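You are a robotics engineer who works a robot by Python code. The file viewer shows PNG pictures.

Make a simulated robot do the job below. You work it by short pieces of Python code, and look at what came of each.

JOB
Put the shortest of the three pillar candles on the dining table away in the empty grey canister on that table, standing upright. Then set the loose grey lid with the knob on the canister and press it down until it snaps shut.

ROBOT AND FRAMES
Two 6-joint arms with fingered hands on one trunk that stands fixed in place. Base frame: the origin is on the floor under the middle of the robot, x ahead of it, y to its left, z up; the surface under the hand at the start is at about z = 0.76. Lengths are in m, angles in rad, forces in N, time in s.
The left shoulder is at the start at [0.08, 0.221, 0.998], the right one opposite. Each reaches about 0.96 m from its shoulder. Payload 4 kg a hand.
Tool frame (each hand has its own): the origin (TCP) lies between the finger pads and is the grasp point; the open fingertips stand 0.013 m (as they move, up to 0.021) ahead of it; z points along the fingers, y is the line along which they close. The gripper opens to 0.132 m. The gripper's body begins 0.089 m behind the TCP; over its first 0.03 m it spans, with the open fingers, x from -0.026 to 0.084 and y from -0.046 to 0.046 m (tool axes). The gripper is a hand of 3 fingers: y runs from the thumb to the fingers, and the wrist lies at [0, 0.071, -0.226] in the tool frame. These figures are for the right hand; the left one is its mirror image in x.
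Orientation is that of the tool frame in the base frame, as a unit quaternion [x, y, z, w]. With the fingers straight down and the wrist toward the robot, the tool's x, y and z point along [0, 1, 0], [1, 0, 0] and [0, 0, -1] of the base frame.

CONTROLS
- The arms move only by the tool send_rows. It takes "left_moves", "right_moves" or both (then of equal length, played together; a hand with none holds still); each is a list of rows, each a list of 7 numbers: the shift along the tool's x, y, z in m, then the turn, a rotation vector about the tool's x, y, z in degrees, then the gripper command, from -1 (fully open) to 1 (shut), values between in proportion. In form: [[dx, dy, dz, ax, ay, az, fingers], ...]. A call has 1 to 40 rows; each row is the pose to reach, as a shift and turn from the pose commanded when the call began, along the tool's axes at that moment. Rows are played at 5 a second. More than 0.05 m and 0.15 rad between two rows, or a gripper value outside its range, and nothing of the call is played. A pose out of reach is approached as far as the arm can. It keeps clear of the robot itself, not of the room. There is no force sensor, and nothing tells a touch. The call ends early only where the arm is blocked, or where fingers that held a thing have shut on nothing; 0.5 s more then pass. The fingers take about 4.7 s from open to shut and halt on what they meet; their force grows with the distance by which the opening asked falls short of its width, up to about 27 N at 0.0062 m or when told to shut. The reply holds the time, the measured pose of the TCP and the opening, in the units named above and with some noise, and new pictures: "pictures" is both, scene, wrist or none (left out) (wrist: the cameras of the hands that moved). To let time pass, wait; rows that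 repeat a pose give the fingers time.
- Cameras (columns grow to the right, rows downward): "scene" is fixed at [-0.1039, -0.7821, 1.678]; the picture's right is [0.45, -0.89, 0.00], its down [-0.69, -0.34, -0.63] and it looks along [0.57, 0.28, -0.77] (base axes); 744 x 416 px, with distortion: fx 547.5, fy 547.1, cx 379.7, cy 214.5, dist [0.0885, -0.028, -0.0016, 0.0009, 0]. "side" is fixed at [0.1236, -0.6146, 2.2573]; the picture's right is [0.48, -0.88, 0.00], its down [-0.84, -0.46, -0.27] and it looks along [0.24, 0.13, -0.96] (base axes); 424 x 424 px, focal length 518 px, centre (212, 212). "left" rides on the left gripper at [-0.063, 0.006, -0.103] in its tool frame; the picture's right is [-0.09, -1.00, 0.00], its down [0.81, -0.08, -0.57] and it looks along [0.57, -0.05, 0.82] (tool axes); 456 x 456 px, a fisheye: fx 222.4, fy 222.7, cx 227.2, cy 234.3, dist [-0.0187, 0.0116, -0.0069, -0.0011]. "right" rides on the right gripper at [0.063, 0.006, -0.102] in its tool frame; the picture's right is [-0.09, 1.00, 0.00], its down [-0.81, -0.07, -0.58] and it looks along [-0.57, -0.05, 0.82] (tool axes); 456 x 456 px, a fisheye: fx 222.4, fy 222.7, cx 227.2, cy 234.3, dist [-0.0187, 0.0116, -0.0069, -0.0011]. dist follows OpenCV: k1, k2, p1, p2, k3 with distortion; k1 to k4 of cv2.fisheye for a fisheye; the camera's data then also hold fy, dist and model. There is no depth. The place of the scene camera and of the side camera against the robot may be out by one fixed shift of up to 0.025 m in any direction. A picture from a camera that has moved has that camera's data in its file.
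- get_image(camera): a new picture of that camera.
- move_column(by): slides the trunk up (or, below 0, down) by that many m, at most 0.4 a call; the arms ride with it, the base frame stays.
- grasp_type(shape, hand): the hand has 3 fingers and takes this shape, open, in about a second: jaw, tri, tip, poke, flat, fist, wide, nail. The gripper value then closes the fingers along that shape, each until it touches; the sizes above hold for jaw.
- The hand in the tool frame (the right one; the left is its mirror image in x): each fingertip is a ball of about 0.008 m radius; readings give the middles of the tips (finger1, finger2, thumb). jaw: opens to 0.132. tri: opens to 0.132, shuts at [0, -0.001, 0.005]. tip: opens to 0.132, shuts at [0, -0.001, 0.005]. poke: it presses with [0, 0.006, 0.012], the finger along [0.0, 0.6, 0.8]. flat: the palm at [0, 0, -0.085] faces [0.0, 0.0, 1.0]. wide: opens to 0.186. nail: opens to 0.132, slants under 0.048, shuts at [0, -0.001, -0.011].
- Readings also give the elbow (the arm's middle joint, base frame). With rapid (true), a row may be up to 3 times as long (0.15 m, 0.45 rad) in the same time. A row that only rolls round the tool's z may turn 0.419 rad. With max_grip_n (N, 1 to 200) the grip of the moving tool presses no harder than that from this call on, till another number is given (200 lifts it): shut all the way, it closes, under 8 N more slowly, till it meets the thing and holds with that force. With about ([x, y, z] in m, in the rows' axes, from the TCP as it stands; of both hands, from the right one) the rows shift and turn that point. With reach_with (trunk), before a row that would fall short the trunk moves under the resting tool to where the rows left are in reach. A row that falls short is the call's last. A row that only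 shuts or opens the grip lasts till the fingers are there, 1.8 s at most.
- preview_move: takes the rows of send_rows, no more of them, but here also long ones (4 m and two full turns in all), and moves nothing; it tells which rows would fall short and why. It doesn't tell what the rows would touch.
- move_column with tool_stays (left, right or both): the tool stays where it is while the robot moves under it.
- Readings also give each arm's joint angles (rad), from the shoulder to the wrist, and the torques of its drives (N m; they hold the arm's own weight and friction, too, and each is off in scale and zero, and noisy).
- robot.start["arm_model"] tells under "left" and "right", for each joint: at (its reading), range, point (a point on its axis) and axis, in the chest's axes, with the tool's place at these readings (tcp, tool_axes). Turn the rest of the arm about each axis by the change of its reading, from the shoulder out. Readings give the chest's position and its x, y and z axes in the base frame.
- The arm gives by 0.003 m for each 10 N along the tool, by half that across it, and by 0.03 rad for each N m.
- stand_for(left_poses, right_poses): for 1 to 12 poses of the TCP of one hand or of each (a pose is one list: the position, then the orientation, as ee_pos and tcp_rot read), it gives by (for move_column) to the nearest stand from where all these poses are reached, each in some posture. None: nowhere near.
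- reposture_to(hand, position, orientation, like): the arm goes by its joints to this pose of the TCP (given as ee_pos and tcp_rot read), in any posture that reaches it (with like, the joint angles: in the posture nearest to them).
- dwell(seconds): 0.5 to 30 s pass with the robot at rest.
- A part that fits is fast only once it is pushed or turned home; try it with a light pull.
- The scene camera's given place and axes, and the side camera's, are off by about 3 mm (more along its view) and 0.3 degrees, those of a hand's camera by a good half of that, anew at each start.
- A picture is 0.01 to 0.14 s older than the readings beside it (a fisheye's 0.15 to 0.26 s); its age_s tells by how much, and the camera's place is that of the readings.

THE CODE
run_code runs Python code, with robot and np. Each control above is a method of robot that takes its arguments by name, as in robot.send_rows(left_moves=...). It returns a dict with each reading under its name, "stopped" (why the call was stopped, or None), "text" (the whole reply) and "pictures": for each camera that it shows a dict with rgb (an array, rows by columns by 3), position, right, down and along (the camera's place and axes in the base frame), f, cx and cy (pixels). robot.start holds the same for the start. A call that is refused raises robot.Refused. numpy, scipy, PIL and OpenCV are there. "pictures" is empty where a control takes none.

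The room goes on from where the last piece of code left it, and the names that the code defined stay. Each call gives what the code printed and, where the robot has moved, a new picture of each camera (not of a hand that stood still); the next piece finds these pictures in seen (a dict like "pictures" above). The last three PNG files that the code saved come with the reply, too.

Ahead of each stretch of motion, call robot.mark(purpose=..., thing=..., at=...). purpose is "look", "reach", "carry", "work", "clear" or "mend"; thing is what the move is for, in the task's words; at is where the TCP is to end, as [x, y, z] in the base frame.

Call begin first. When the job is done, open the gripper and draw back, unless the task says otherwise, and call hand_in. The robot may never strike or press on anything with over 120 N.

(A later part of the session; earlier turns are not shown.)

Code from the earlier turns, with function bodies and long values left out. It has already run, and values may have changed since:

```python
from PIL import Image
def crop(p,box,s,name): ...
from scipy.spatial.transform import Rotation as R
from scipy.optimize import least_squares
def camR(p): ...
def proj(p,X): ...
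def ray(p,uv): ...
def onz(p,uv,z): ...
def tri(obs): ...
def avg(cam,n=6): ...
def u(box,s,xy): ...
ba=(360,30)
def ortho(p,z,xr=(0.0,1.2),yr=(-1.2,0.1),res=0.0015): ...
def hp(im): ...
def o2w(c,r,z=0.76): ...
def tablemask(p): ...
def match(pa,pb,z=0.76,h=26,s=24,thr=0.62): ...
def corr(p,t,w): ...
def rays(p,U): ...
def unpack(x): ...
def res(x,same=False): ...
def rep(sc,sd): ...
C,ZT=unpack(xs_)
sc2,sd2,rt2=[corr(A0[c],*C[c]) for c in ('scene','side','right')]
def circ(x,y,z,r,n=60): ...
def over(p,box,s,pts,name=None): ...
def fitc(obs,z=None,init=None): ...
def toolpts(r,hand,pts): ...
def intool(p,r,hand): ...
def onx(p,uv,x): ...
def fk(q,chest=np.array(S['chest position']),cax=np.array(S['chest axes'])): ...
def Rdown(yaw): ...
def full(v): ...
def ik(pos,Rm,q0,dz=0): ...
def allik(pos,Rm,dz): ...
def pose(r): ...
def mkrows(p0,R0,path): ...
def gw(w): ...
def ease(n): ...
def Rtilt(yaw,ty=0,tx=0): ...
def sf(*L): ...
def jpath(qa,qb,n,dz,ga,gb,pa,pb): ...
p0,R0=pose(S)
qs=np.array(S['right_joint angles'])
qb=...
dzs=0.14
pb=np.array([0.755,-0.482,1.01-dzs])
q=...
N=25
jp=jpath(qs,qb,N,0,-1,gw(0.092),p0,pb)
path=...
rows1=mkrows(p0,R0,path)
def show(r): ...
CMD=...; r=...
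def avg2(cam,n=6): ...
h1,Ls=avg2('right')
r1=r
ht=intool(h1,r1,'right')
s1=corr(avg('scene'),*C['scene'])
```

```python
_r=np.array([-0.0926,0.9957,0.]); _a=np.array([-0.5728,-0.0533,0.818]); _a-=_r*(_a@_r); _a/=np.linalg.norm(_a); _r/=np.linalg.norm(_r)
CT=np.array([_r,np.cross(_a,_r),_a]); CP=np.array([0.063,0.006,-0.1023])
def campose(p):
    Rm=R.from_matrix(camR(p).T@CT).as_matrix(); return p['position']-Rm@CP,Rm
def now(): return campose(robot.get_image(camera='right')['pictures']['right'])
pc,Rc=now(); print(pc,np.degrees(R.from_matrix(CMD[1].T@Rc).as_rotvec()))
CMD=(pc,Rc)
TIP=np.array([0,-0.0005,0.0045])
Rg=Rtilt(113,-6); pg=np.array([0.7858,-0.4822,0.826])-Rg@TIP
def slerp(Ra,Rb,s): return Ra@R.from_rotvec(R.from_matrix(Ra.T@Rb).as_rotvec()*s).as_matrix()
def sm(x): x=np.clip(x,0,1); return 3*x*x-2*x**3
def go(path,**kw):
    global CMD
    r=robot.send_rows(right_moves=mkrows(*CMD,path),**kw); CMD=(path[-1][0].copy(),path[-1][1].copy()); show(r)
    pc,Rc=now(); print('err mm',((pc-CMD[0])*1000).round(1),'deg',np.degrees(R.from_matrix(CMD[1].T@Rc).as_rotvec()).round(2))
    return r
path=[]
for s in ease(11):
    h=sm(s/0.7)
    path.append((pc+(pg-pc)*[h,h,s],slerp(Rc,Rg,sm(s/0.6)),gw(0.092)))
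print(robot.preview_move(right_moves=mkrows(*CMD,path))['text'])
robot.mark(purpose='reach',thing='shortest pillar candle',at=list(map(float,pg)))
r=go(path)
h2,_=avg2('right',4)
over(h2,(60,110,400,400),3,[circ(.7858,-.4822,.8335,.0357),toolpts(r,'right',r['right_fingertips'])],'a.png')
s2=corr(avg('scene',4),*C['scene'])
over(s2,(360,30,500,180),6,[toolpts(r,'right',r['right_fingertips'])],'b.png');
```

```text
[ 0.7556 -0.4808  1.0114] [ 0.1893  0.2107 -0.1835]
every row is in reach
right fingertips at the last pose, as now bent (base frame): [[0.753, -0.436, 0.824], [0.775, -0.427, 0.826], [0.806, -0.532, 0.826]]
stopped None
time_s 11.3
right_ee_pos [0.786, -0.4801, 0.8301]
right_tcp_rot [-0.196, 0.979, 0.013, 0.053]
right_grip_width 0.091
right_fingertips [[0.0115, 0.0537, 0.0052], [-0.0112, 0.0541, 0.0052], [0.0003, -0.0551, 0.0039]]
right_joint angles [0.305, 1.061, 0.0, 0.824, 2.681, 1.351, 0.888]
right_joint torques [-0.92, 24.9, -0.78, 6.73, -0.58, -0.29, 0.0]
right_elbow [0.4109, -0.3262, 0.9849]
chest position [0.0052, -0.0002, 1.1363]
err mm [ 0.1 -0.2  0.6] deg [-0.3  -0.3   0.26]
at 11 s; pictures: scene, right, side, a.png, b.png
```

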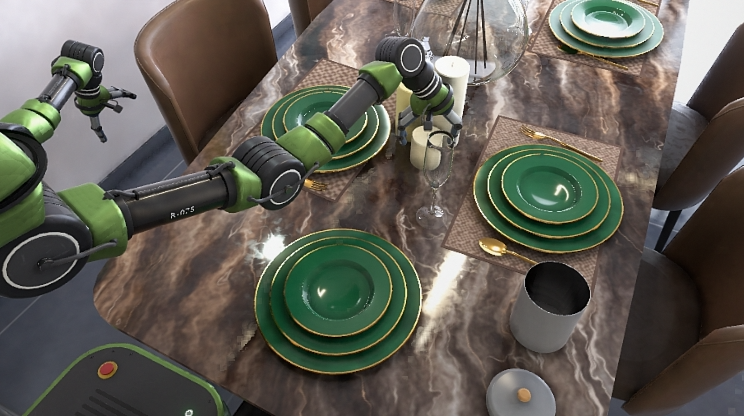

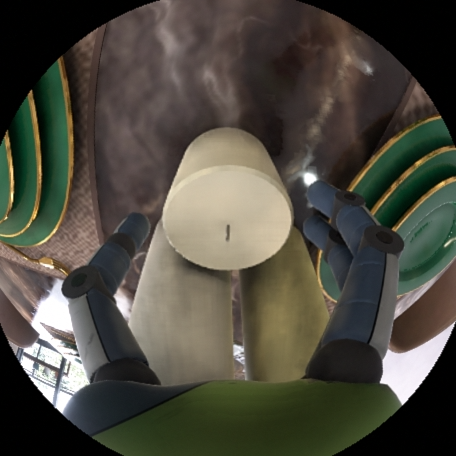

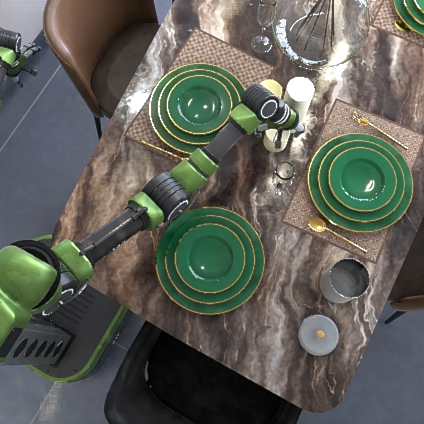

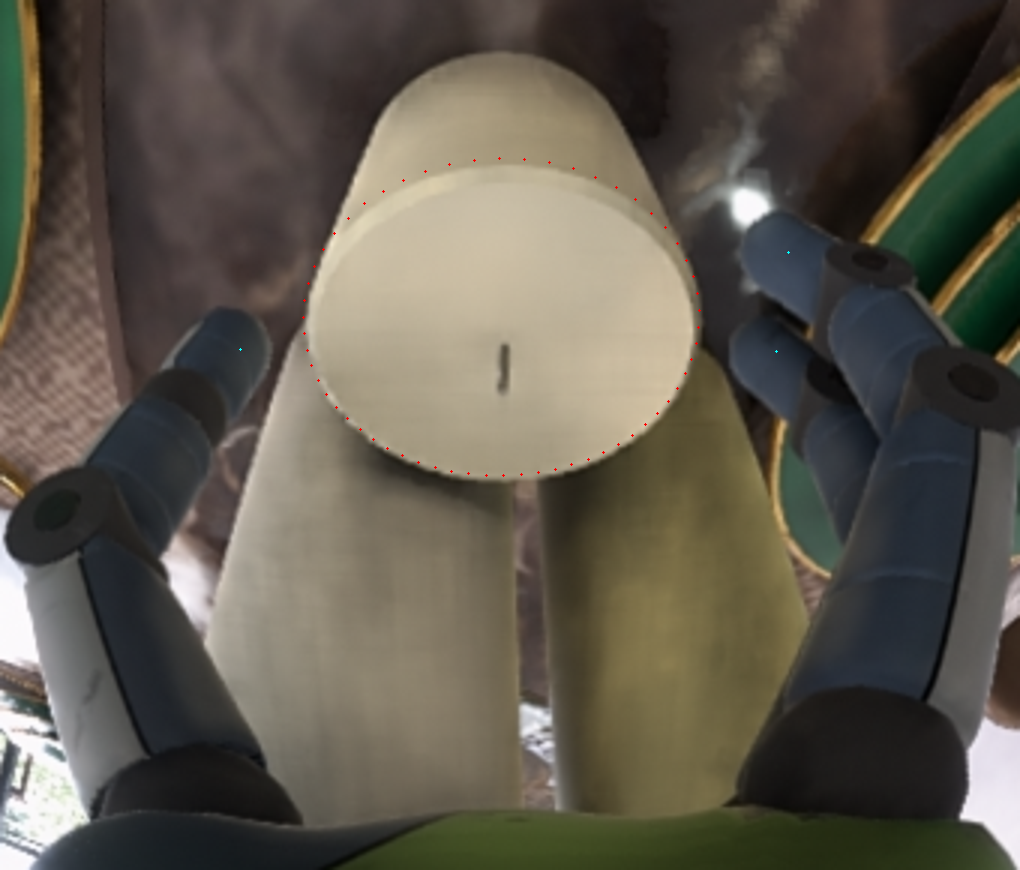

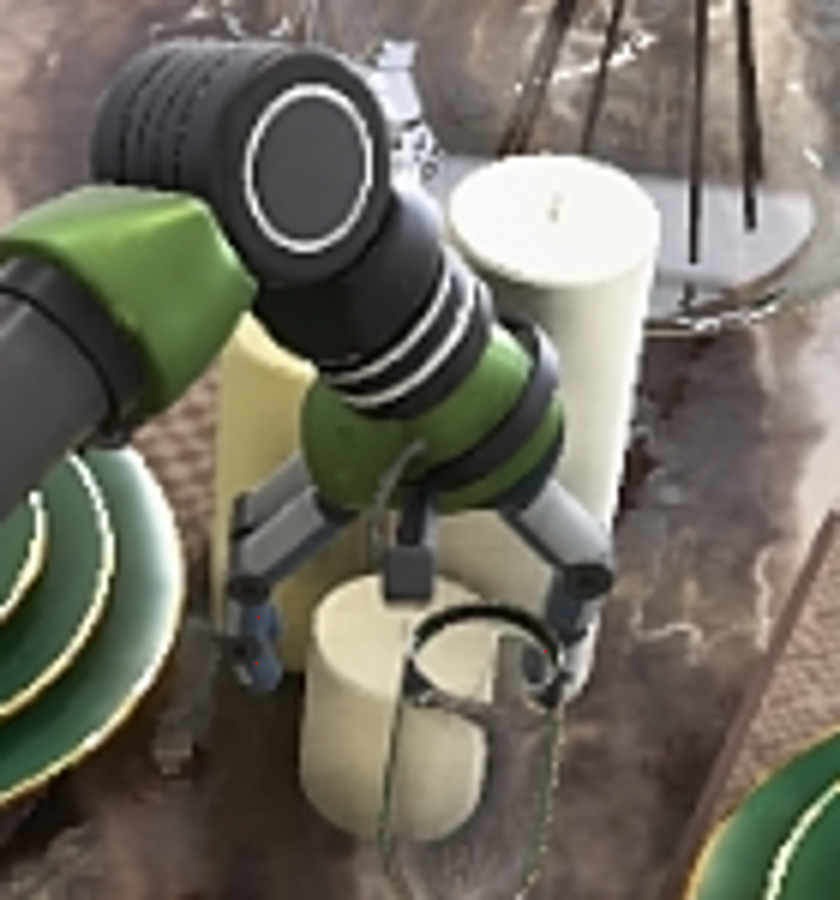

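```python
print(tri([(h1,u((130,110),5,(450,273))),(h2,u((60,110),3,(505,345))),(sc2,u(ba,5,(338,529)))]))
pg2=CMD[0]+[0.0003,0,-0.002]
robot.mark(purpose='reach',thing='shortest pillar candle',at=list(map(float,pg2)))
r=go([(pg2,Rg,gw(0.085)),(pg2,Rg,1.0)],max_grip_n=18)
h3,_=avg2('right',3)
over(h3,(60,110,400,400),3,[circ(.7858,-.4822,.8335,.0357),toolpts(r,'right',r['right_fingertips'])],'a.png');
print(r['text'])
```

```text
(array([ 0.7864, -0.4816,  0.8318]), [array([-0.1,  0.1]), array([-0.5, -0.8]), array([-0.2, -0.1])])
stopped None
time_s 13.1
right_ee_pos [0.7852, -0.482, 0.8267]
right_tcp_rot [-0.196, 0.979, 0.013, 0.053]
right_grip_width 0.0635
right_fingertips [[0.0116, 0.0409, 0.0052], [-0.0125, 0.0412, 0.005], [-0.0002, -0.0386, 0.0038]]
right_joint angles [0.307, 1.063, 0.0, 0.813, 2.681, 1.342, 0.892]
right_joint torques [-1.12, 25.42, -0.76, 6.55, -0.35, -0.11, -0.04]
right_elbow [0.4121, -0.3268, 0.9877]
chest position [0.0053, -0.0003, 1.1363]
err mm [ 0.3 -0.5 -2. ] deg [-0.31 -0.18  0.4 ]
time_s: 13.1
left_ee_pos: [0.6878, 0.4432, 0.6079]
left_tcp_rot: [0.686, 0.685, 0.224, 0.104]
left_grip_width: 0.132
left_shape: jaw
left_fingertips: [[-0.0118, 0.0734, 0.0053], [0.0119, 0.074, 0.0058], [0.0007, -0.0758, 0.004]]
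left_joint angles: [0.311, 0.634, 0.0, 0.998, -0.22, -1.799, -0.284]
left_joint torques: [-0.49, 18.59, -0.05, 6.78, 0.01, 0.05, 0.15]
left_elbow: [0.3209, 0.2976, 0.8582]
right_ee_pos: [0.7852, -0.482, 0.8267]
right_tcp_rot: [-0.196, 0.979, 0.013, 0.053]
right_grip_width: 0.0635
right_shape: jaw
right_fingertips: [[0.0116, 0.0409, 0.0052], [-0.0125, 0.0412, 0.005], [-0.0002, -0.0386, 0.0038]]
right_joint angles: [0.307, 1.063, 0.0, 0.813, 2.681, 1.342, 0.892]
right_joint torques: [-1.12, 25.42, -0.76, 6.55, -0.35, -0.11, -0.04]
right_elbow: [0.4121, -0.3268, 0.9877]
right joints allow a turn about the tool's z of: [0.349, -0.175]
trunk travel left (down, up): [-0.39, 0.45]
chest position: [0.0053, -0.0003, 1.1363]
chest axes: [[1.0, -0.0001, -0.0039], [0.0001, 1.0, 0.0003], [0.0039, -0.0003, 1.0]]
at 13 s; pictures: scene, right, side, a.png
```

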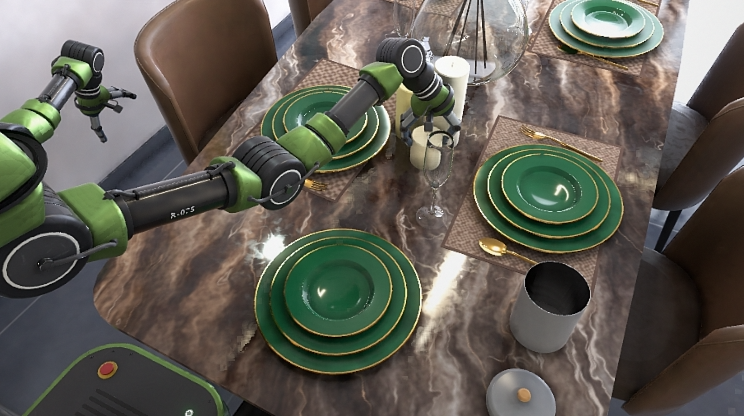

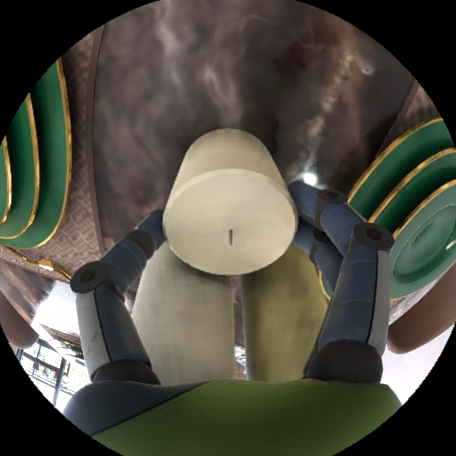

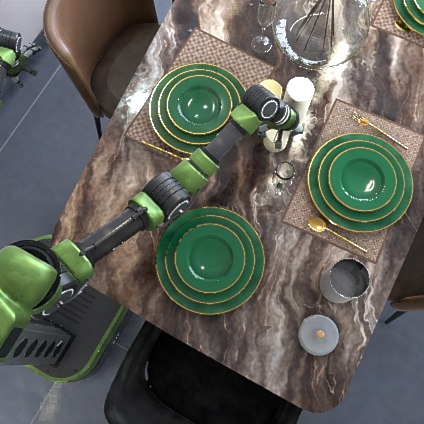

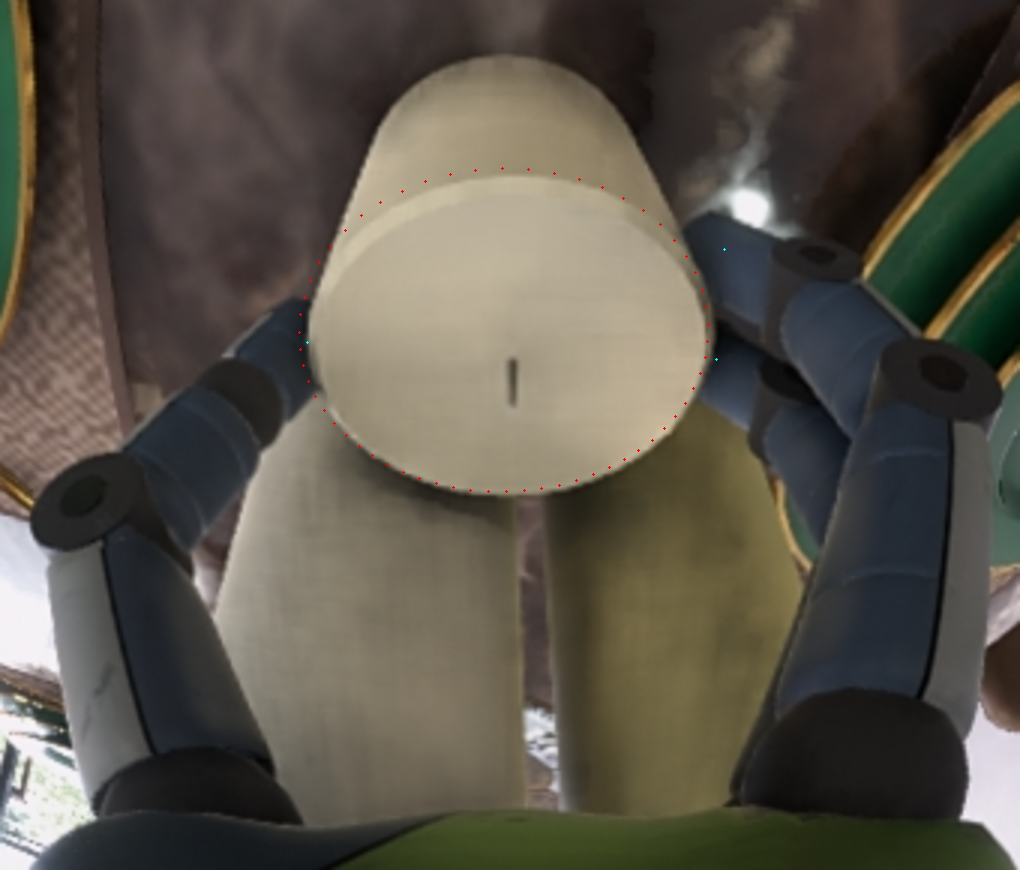

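```python
robot.mark(purpose='carry',thing='shortest pillar candle',at=[0.473,-0.843,0.90])
pa=CMD[0].copy()
r=go([(pa+[-0.006*s*s,0,0.05*s],Rg,1.0) for s in ease(5)])
h4,_=avg2('right',3)
pc,Rc=now(); p3,R3=campose(h3)
X=(circ(.7858,-.4822,.8335,.0357)-p3)@R3@Rc.T+pc
over(h4,(60,110,400,400),3,[X,toolpts(r,'right',r['right_fingertips'])],'a.png');
for yw in (70,80,90):
    for z in (1.05,0.9): print(yw,z,ik(np.array([.473,-.843,z]),Rtilt(yw,-6),[0.9,1.2,0,0.6,2.6,1.3,0.9],0.14)[:2])
```

```text
stopped None
time_s 14.6
right_ee_pos [0.7792, -0.4836, 0.8779]
right_tcp_rot [-0.196, 0.979, 0.013, 0.053]
right_grip_width 0.0627
right_fingertips [[0.0126, 0.0402, 0.0048], [-0.0125, 0.0412, 0.005], [-0.0002, -0.0386, 0.0038]]
right_joint angles [0.311, 1.096, 0.0, 0.899, 2.691, 1.445, 0.836]
right_joint torques [-0.44, 27.69, -0.86, 6.98, -0.57, -0.31, -0.06]
right_elbow [0.4141, -0.3309, 1.0008]
chest position [0.0055, -0.0004, 1.1362]
err mm [ 0.5 -2.3  0.6] deg [-0.24 -0.29  0.37]
70 1.05 (array([0.9441, 1.3878, 0.    , 0.8026, 2.6299, 1.6658, 0.8247]), np.float64(1.976397874748373e-09))
70 0.9 (array([0.9441, 1.1126, 0.    , 0.9206, 2.632 , 1.5287, 0.9014]), np.float64(1.472681975754209e-13))
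80 1.05 (array([0.9605, 1.3607, 0.    , 0.8639, 2.732 , 1.6281, 0.6717]), np.float64(7.159868660725861e-12))
80 0.9 (array([0.9605, 1.0872, 0.    , 0.9738, 2.7308, 1.4781, 0.7368]), np.float64(1.9225110036679335e-14))
90 1.05 (array([0.9786, 1.3438, 0.    , 0.9023, 2.8449, 1.5958, 0.5218]), np.float64(1.5708414989248443e-10))
90 0.9 (array([0.9787, 1.0709, 0.    , 1.0079, 2.8422, 1.4358, 0.571 ]), np.float64(3.86539536661696e-09))
at 15 s; pictures: scene, right, side, a.png
```

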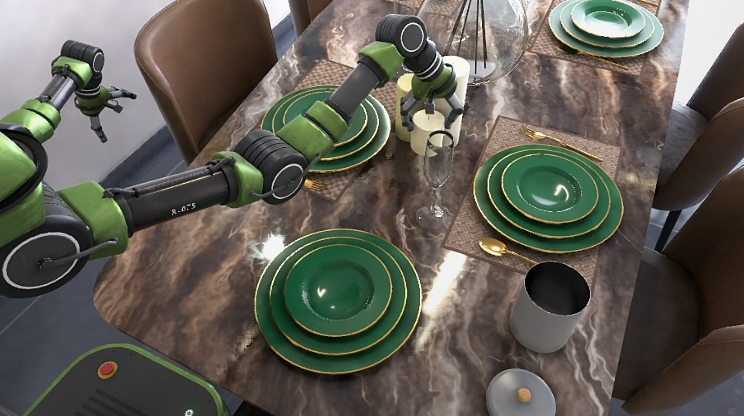

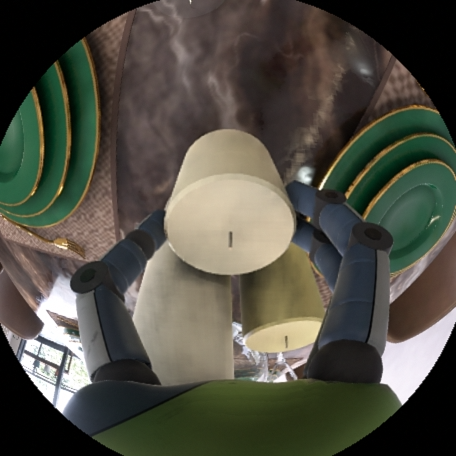

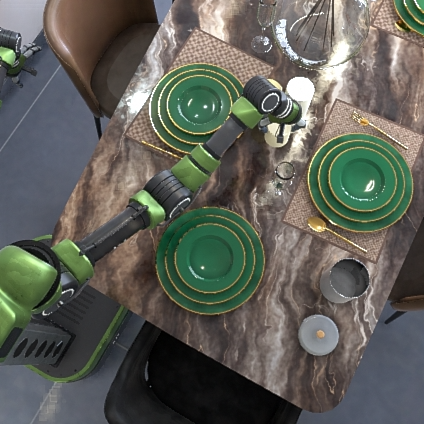

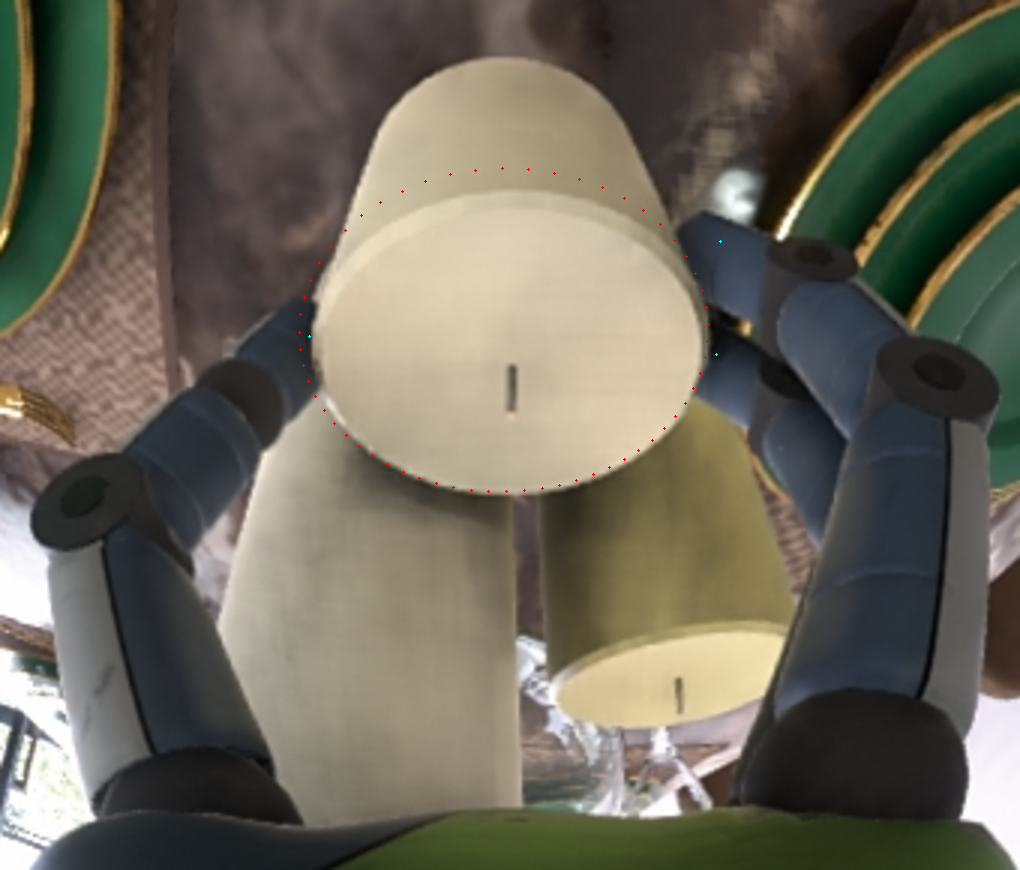

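```python
from scipy.ndimage import map_coordinates, gaussian_filter
def toolcam(p):
    q=dict(p); q['position']=CP.copy(); q['right'],q['down'],q['along']=CT; return q
a=np.hstack([over(h,(140,115,320,290),4,[]) for h in (h3,h4)]); Image.fromarray(a).save('a.png')
d=np.stack([h3['rgb'].mean(2),h4['rgb'].mean(2),h4['rgb'].mean(2)],2)
over(dict(h3,rgb=d),(110,115,350,290),5,[],'b.png')
for h in (h2,h3,h4):
    g=h['rgb'].mean(2)
    col=g[:,226:236].mean(1); gr=np.abs(np.diff(col))
    def pk(gr,a,b):
        i=a+np.argmax(gr[a:b]); w=gr[i-1:i+2]; return round(float((w*np.arange(i-1,i+2)).sum()/w.sum()+0.5),2)
    row=g[222:227].mean(0); g2=np.abs(np.diff(row))
    print(pk(gr,120,135),pk(gr,160,178),pk(gr,262,282),pk(g2,155,172),pk(g2,287,302))
```

```text
127.24 164.6 269.44 156.4 290.62
128.34 168.14 274.43 162.19 294.64
128.78 172.99 274.33 163.47 293.23
at 15 s; pictures: a.png, b.png
```

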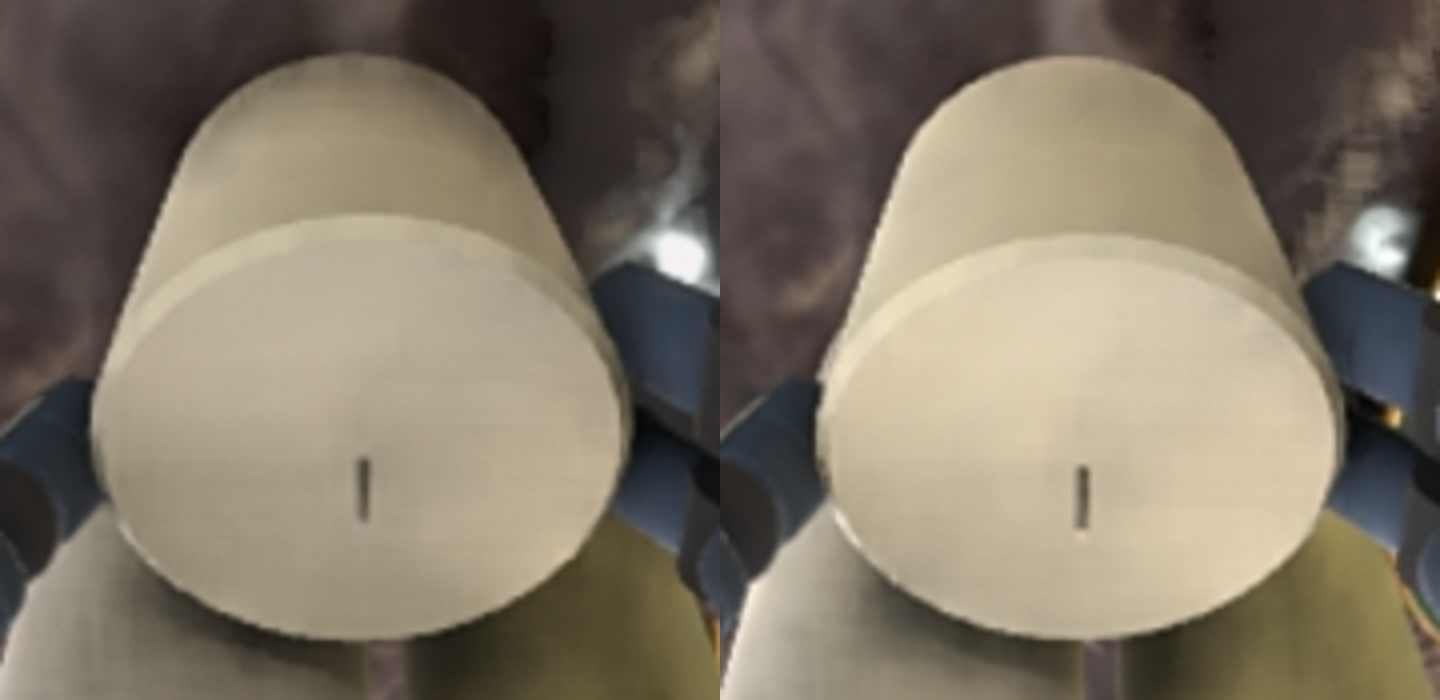

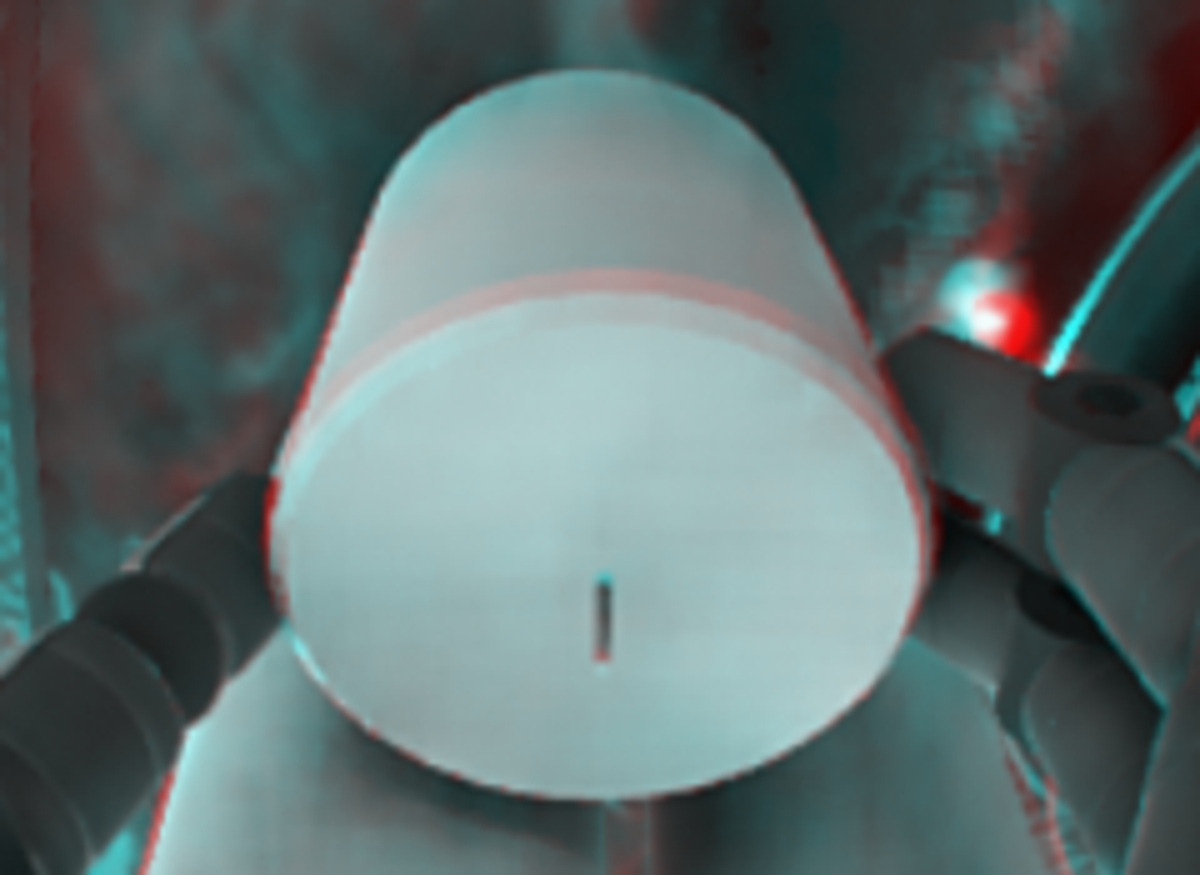

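```python
def edges(h):
    g=h['rgb'].mean(2); gr=np.abs(np.diff(g[:,226:236].mean(1))); g2=np.abs(np.diff(g[222:227].mean(0)))
    return pk(gr,120,135),pk(gr,160,182),pk(gr,262,282),pk(g2,159,172),pk(g2,287,302)
r=robot.dwell(seconds=1.0); show(r)
h5,_=avg2('right',3); print(edges(h4),edges(h5))
```

```text
stopped None
time_s 15.6
right_ee_pos [0.7791, -0.4835, 0.8777]
right_tcp_rot [-0.196, 0.979, 0.013, 0.053]
right_grip_width 0.0627
right_fingertips [[0.0126, 0.0402, 0.0048], [-0.0125, 0.0412, 0.005], [-0.0002, -0.0386, 0.0038]]
right_joint angles [0.311, 1.096, 0.0, 0.897, 2.691, 1.445, 0.836]
right_joint torques [-0.67, 27.14, -0.65, 7.1, -0.68, -0.38, -0.02]
right_elbow [0.4141, -0.3309, 1.0008]
chest position [0.0055, -0.0004, 1.1362]
(128.78, 172.99, 274.33, 163.47, 293.23) (128.77, 173.07, 274.32, 163.47, 293.24)
at 16 s; pictures: scene, side
```

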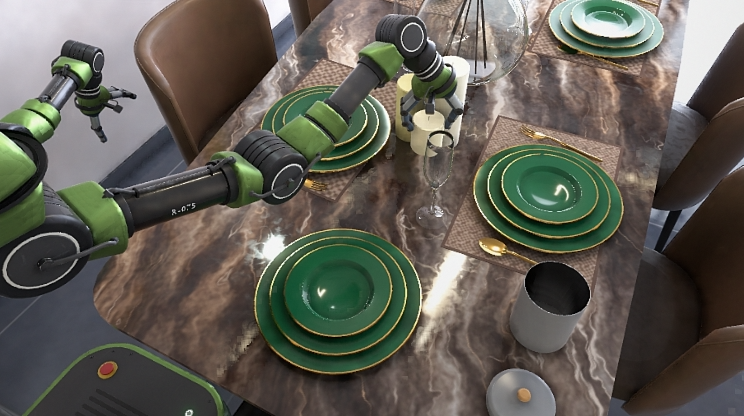

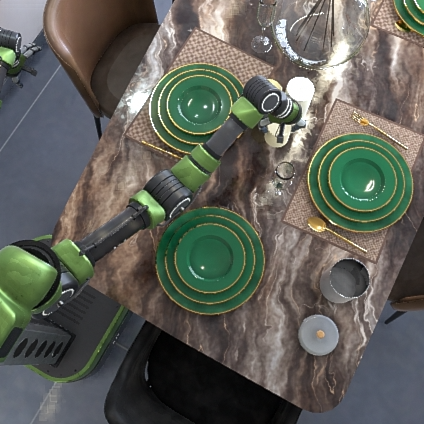

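```python
from scipy.interpolate import BSpline
def curve(ctrl,n,k=2,prof=None):
    ctrl=np.array(ctrl,float); m=len(ctrl); k=min(k,m-1)
    t=np.r_[np.zeros(k),np.linspace(0,1,m-k+1),np.ones(k)]
    X=BSpline(t,ctrl,k)(np.linspace(0,1,600)); L=np.r_[0,np.cumsum(np.linalg.norm(np.diff(X,axis=0),axis=1))]
    tt=np.arange(1,n+1)/n; s=0.25*tt+0.75*sm(tt)
    return np.stack([np.interp(s*L[-1],L,X[:,i]) for i in range(3)],1),s
pe=np.array([0.4735,-0.842,0.995]); Re=Rtilt(80,-8)
X,ss=curve([CMD[0],[0.768,-0.483,1.0],[0.755,-0.50,1.10],[0.66,-0.66,1.10],[0.50,-0.82,1.085],pe],30)
path=[(x,slerp(Rg,Re,sm((s-0.25)/0.72)),1.0) for x,s in zip(X,ss)]
q=np.array(r['right_joint angles'])
for p,Rm,g in path:
    q,e,P_=ik(p,Rm,q,0.14); print(p.round(3),q.round(2),round(e,4),'glass',round(np.hypot(p[0]-.625,p[1]+.5645),3))
pv=robot.preview_move(right_moves=mkrows(*CMD,path))['text']; print(pv)
if pv.startswith('every'):
    robot.mark(purpose='carry',thing='shortest pillar candle',at=[0.4735,-0.842,0.90])
    r=go(path)
    h6,_=avg2('right',5); print(edges(h6))
    over(h6,(110,60,350,300),4,[circ(.4732,-.8427,.8935,.052),circ(.4732,-.8427,ZT,.052)],'a.png')
    s6=corr(avg('scene',4),*C['scene'])
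    over(s6,(490,150,660,360),5,[toolpts(r,'right',r['right_fingertips'])],'b.png');
```

```text
[ 0.779 -0.482  0.886] [0.31 1.12 0.   0.86 2.69 1.44 0.83] 0.0 glass 0.175
[ 0.778 -0.482  0.897] [0.31 1.13 0.   0.88 2.69 1.46 0.82] 0.0 glass 0.174
[ 0.776 -0.482  0.91 ] [0.31 1.14 0.   0.89 2.69 1.48 0.81] 0.0 glass 0.172
[ 0.775 -0.483  0.926] [0.31 1.16 0.   0.9  2.69 1.51 0.8 ] 0.0 glass 0.171
[ 0.773 -0.483  0.945] [0.31 1.19 0.   0.91 2.69 1.53 0.78] 0.0 glass 0.169
[ 0.771 -0.484  0.966] [0.31 1.22 0.   0.91 2.69 1.56 0.77] 0.0 glass 0.167
[ 0.768 -0.485  0.99 ] [0.31 1.25 0.   0.91 2.69 1.59 0.75] 0.0 glass 0.164
[ 0.766 -0.487  1.015] [0.32 1.29 0.   0.9  2.7  1.62 0.73] 0.0 glass 0.161
[ 0.763 -0.49   1.041] [0.32 1.34 0.   0.88 2.7  1.64 0.72] 0.0 glass 0.156
[ 0.757 -0.497  1.068] [0.34 1.39 0.   0.85 2.7  1.66 0.7 ] 0.0 glass 0.148
[ 0.746 -0.516  1.086] [0.37 1.42 0.   0.84 2.71 1.68 0.68] 0.0 glass 0.13
[ 0.731 -0.541  1.096] [0.41 1.43 0.   0.86 2.72 1.69 0.66] 0.0 glass 0.109
[ 0.715 -0.567  1.1  ] [0.45 1.43 0.   0.87 2.73 1.7  0.65] 0.0 glass 0.09
[ 0.699 -0.594  1.1  ] [0.5  1.43 0.   0.88 2.73 1.7  0.64] 0.0 glass 0.08
[ 0.682 -0.62   1.1  ] [0.54 1.42 0.   0.89 2.73 1.7  0.65] 0.0 glass 0.079
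[ 0.663 -0.646  1.099] [0.58 1.42 0.   0.9  2.73 1.71 0.65] 0.0 glass 0.09
[ 0.643 -0.67   1.098] [0.63 1.41 0.   0.91 2.72 1.71 0.66] 0.0 glass 0.107
[ 0.623 -0.694  1.096] [0.67 1.41 0.   0.92 2.72 1.72 0.67] 0.0 glass 0.129
[ 0.603 -0.716  1.095] [0.71 1.4  0.   0.92 2.71 1.72 0.68] 0.0 glass 0.153
[ 0.583 -0.737  1.093] [0.75 1.4  0.   0.93 2.71 1.72 0.68] 0.0 glass 0.178
[ 0.563 -0.757  1.09 ] [0.79 1.39 0.   0.93 2.71 1.72 0.69] 0.0 glass 0.202
[ 0.544 -0.775  1.084] [0.83 1.38 0.   0.93 2.72 1.71 0.69] 0.0 glass 0.226
[ 0.527 -0.792  1.075] [0.86 1.37 0.   0.93 2.72 1.7  0.7 ] 0.0 glass 0.247
[ 0.513 -0.806  1.064] [0.89 1.35 0.   0.94 2.73 1.68 0.7 ] 0.0 glass 0.266
[ 0.501 -0.818  1.051] [0.91 1.32 0.   0.95 2.73 1.66 0.7 ] 0.0 glass 0.282
[ 0.491 -0.826  1.037] [0.93 1.3  0.   0.95 2.74 1.65 0.7 ] 0.0 glass 0.294
[ 0.484 -0.833  1.023] [0.95 1.28 0.   0.96 2.74 1.63 0.7 ] 0.0 glass 0.303
[ 0.479 -0.837  1.012] [0.96 1.25 0.   0.97 2.75 1.61 0.7 ] 0.0 glass 0.309
[ 0.476 -0.84   1.002] [0.96 1.24 0.   0.98 2.75 1.6  0.7 ] 0.0 glass 0.314
[ 0.474 -0.842  0.995] [0.97 1.22 0.   0.98 2.76 1.59 0.7 ] 0.0 glass 0.316
every row is in reach
right fingertips at the last pose, as now bent (base frame): [[0.468, -0.8, 0.986], [0.492, -0.802, 0.989], [0.466, -0.88, 0.988]]
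stopped None
time_s 22.7
right_ee_pos [0.4715, -0.8426, 0.9913]
right_tcp_rot [0.088, 0.994, -0.004, 0.069]
right_grip_width 0.0627
right_fingertips [[0.0126, 0.0402, 0.0048], [-0.0125, 0.0412, 0.005], [-0.0002, -0.0386, 0.0038]]
right_joint angles [0.976, 1.208, 0.0, 1.018, 2.763, 1.609, 0.688]
right_joint torques [-1.49, 27.98, -0.68, 6.42, -0.54, -0.34, 0.07]
right_elbow [0.2847, -0.5194, 1.0406]
chest position [0.003, -0.0023, 1.1376]
err mm [-1.7  0.2 -2.6] deg [-0.2   0.1   0.16]
(128.72, 179.21, 274.33, 163.47, 293.18)
at 23 s; pictures: scene, right, side, a.png, b.png
```

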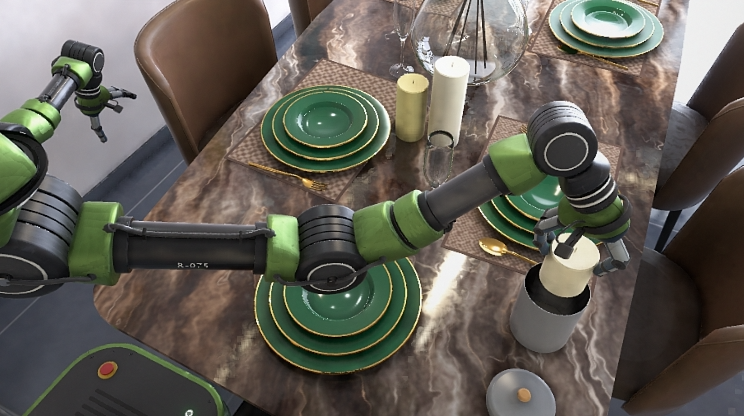

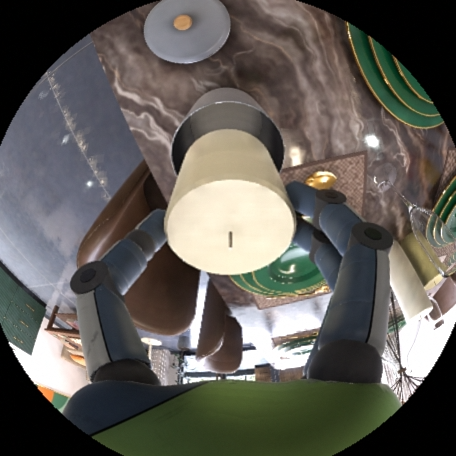

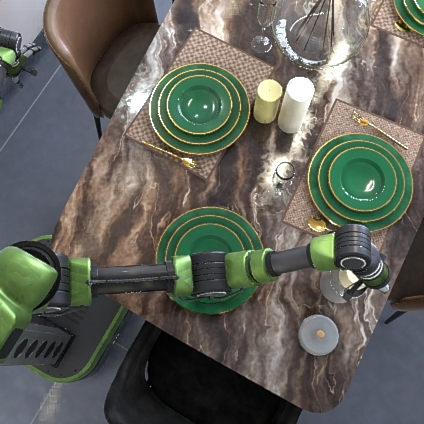

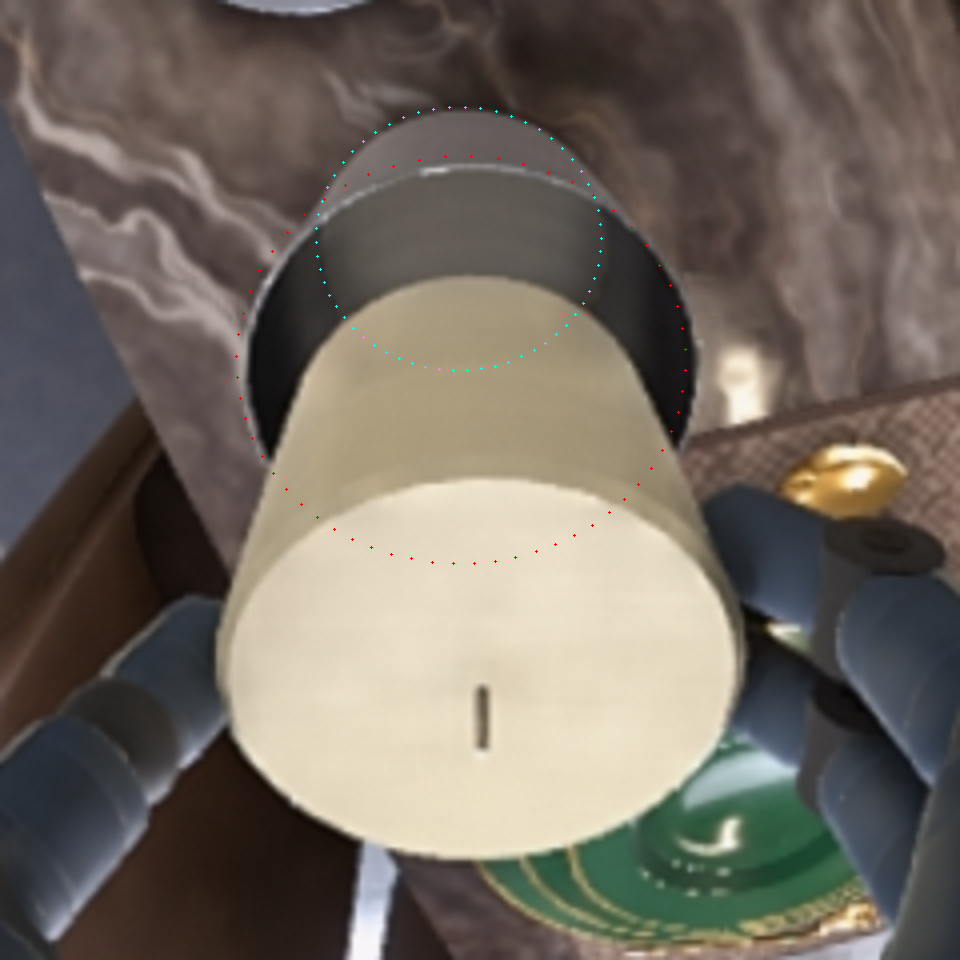

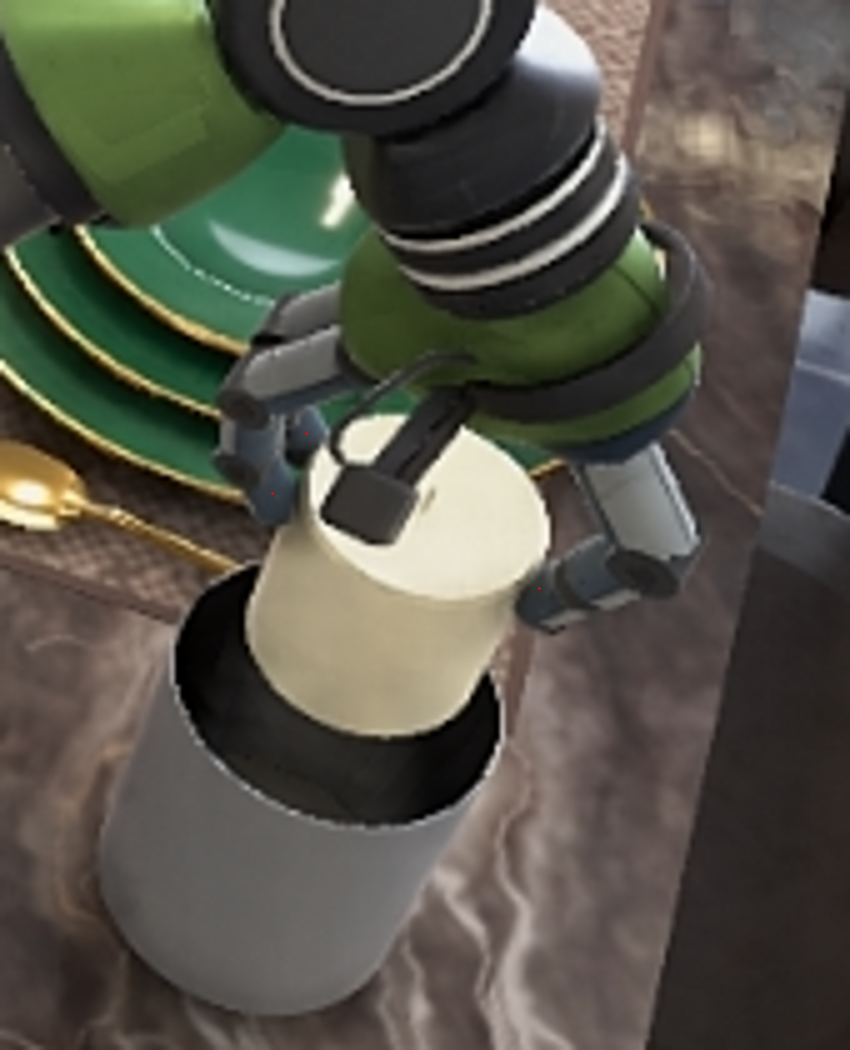

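```python
b=(110,60)
rim=[(h6,u(b,4,q)) for q in [(267,458),(251,415),(245,360),(256,300),(285,252),(330,209),(385,180),(440,167),(480,165),(540,175),(600,204),(650,249),(685,305),(697,360),(694,405),(682,443)]]
for z in (0.890,0.8935,0.897): print(z,fitc(rim,z,[.47,-.84,.05]))
print(fitc([(h6,u(b,4,q)) for q in [(330,185),(365,142),(415,116),(465,109),(520,121),(565,150),(595,190)]],ZT,[.47,-.84,.05]))
# candle pose in tool frame: bevel's lower edge, top face edge, bottom edge, wick
t6=toolcam(h6)
top=[(231,665),(250,600),(300,538),(380,493),(480,478),(580,495),(660,541),(712,600),(733,670),(715,745),(660,803),(580,843),(480,858),(380,843),(295,800),(245,738)]
bot=[(310,358),(350,313),(410,283),(470,274),(530,283),(590,314),(628,358)]
def cres(x):
    c=x[:3]; n=np.array([x[3],x[4],1]); n/=np.linalg.norm(n); o=t6['position']; out=[]
    for L,cc,rr in ((top,c,x[5]-0.0018),(bot,c+n*0.072,x[5])):
        for q in L:
            d=ray(t6,u(b,4,q)); X=o+d*((cc-o)@n)/(d@n); out.append(np.linalg.norm(X-cc)-rr)
    out.append((x[5]-0.0352)); return out
f=least_squares(cres,[0,0,0,0.1,0,0.035]); print(f.x,np.std(f.fun),np.degrees(f.x[3:5]))
p6,R6=campose(h6); nC=np.array([f.x[3],f.x[4],1]); nC/=np.linalg.norm(nC); cC=f.x[:3]
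print('top',p6+R6@cC,'axis',R6@nC)
ct=p6+R6@cC
def circ3(c,n,r,k=60):
    e1=np.cross(n,[0,1,0]); e1/=np.linalg.norm(e1); e2=np.cross(n,e1); a=np.linspace(0,2*np.pi,k,endpoint=False); return c+r*(np.outer(np.cos(a),e1)+np.outer(np.sin(a),e2))
over(s6,(490,150,660,360),5,[circ3(ct,R6@nC,0.0335),circ3(ct+R6@nC*0.072,R6@nC,0.0352),circ(.4732,-.8427,.8935,.052)],'b.png');
over(h6,(125,0,255,80),8,[],'a.png');
for n,q,x in [('dip',(818,256),0.0215),('pip',(940,375),0.023),('tk',(84,497),0.012),('tring',(235,405),0)]:
    print(n,onx(t6,u((60,110),3,q),x))
```

```text
0.89 (array([ 0.4779, -0.8415,  0.0536]), np.float64(0.0003080440652146647))
0.8935 (array([ 0.4764, -0.8412,  0.0527]), np.float64(0.00030251790310164786))
0.897 (array([ 0.475 , -0.8408,  0.0517]), np.float64(0.0002969917409886185))
(array([ 0.4757, -0.8425,  0.0535]), np.float64(0.00011755383882809432))
[-0.0036  0.0013 -0.0091  0.154  -0.0057  0.0349] 0.0004134954679250537 [ 8.8215 -0.3281]
top [ 0.4743 -0.841   1.0019] axis [-0.015   0.0008 -0.9999]
dip [ 0.0215  0.049  -0.0188]
pip [ 0.023   0.0505 -0.0516]
tk [ 0.012  -0.0546 -0.0504]
tring [ 0.     -0.047  -0.0154]
at 23 s; pictures: b.png, a.png
```

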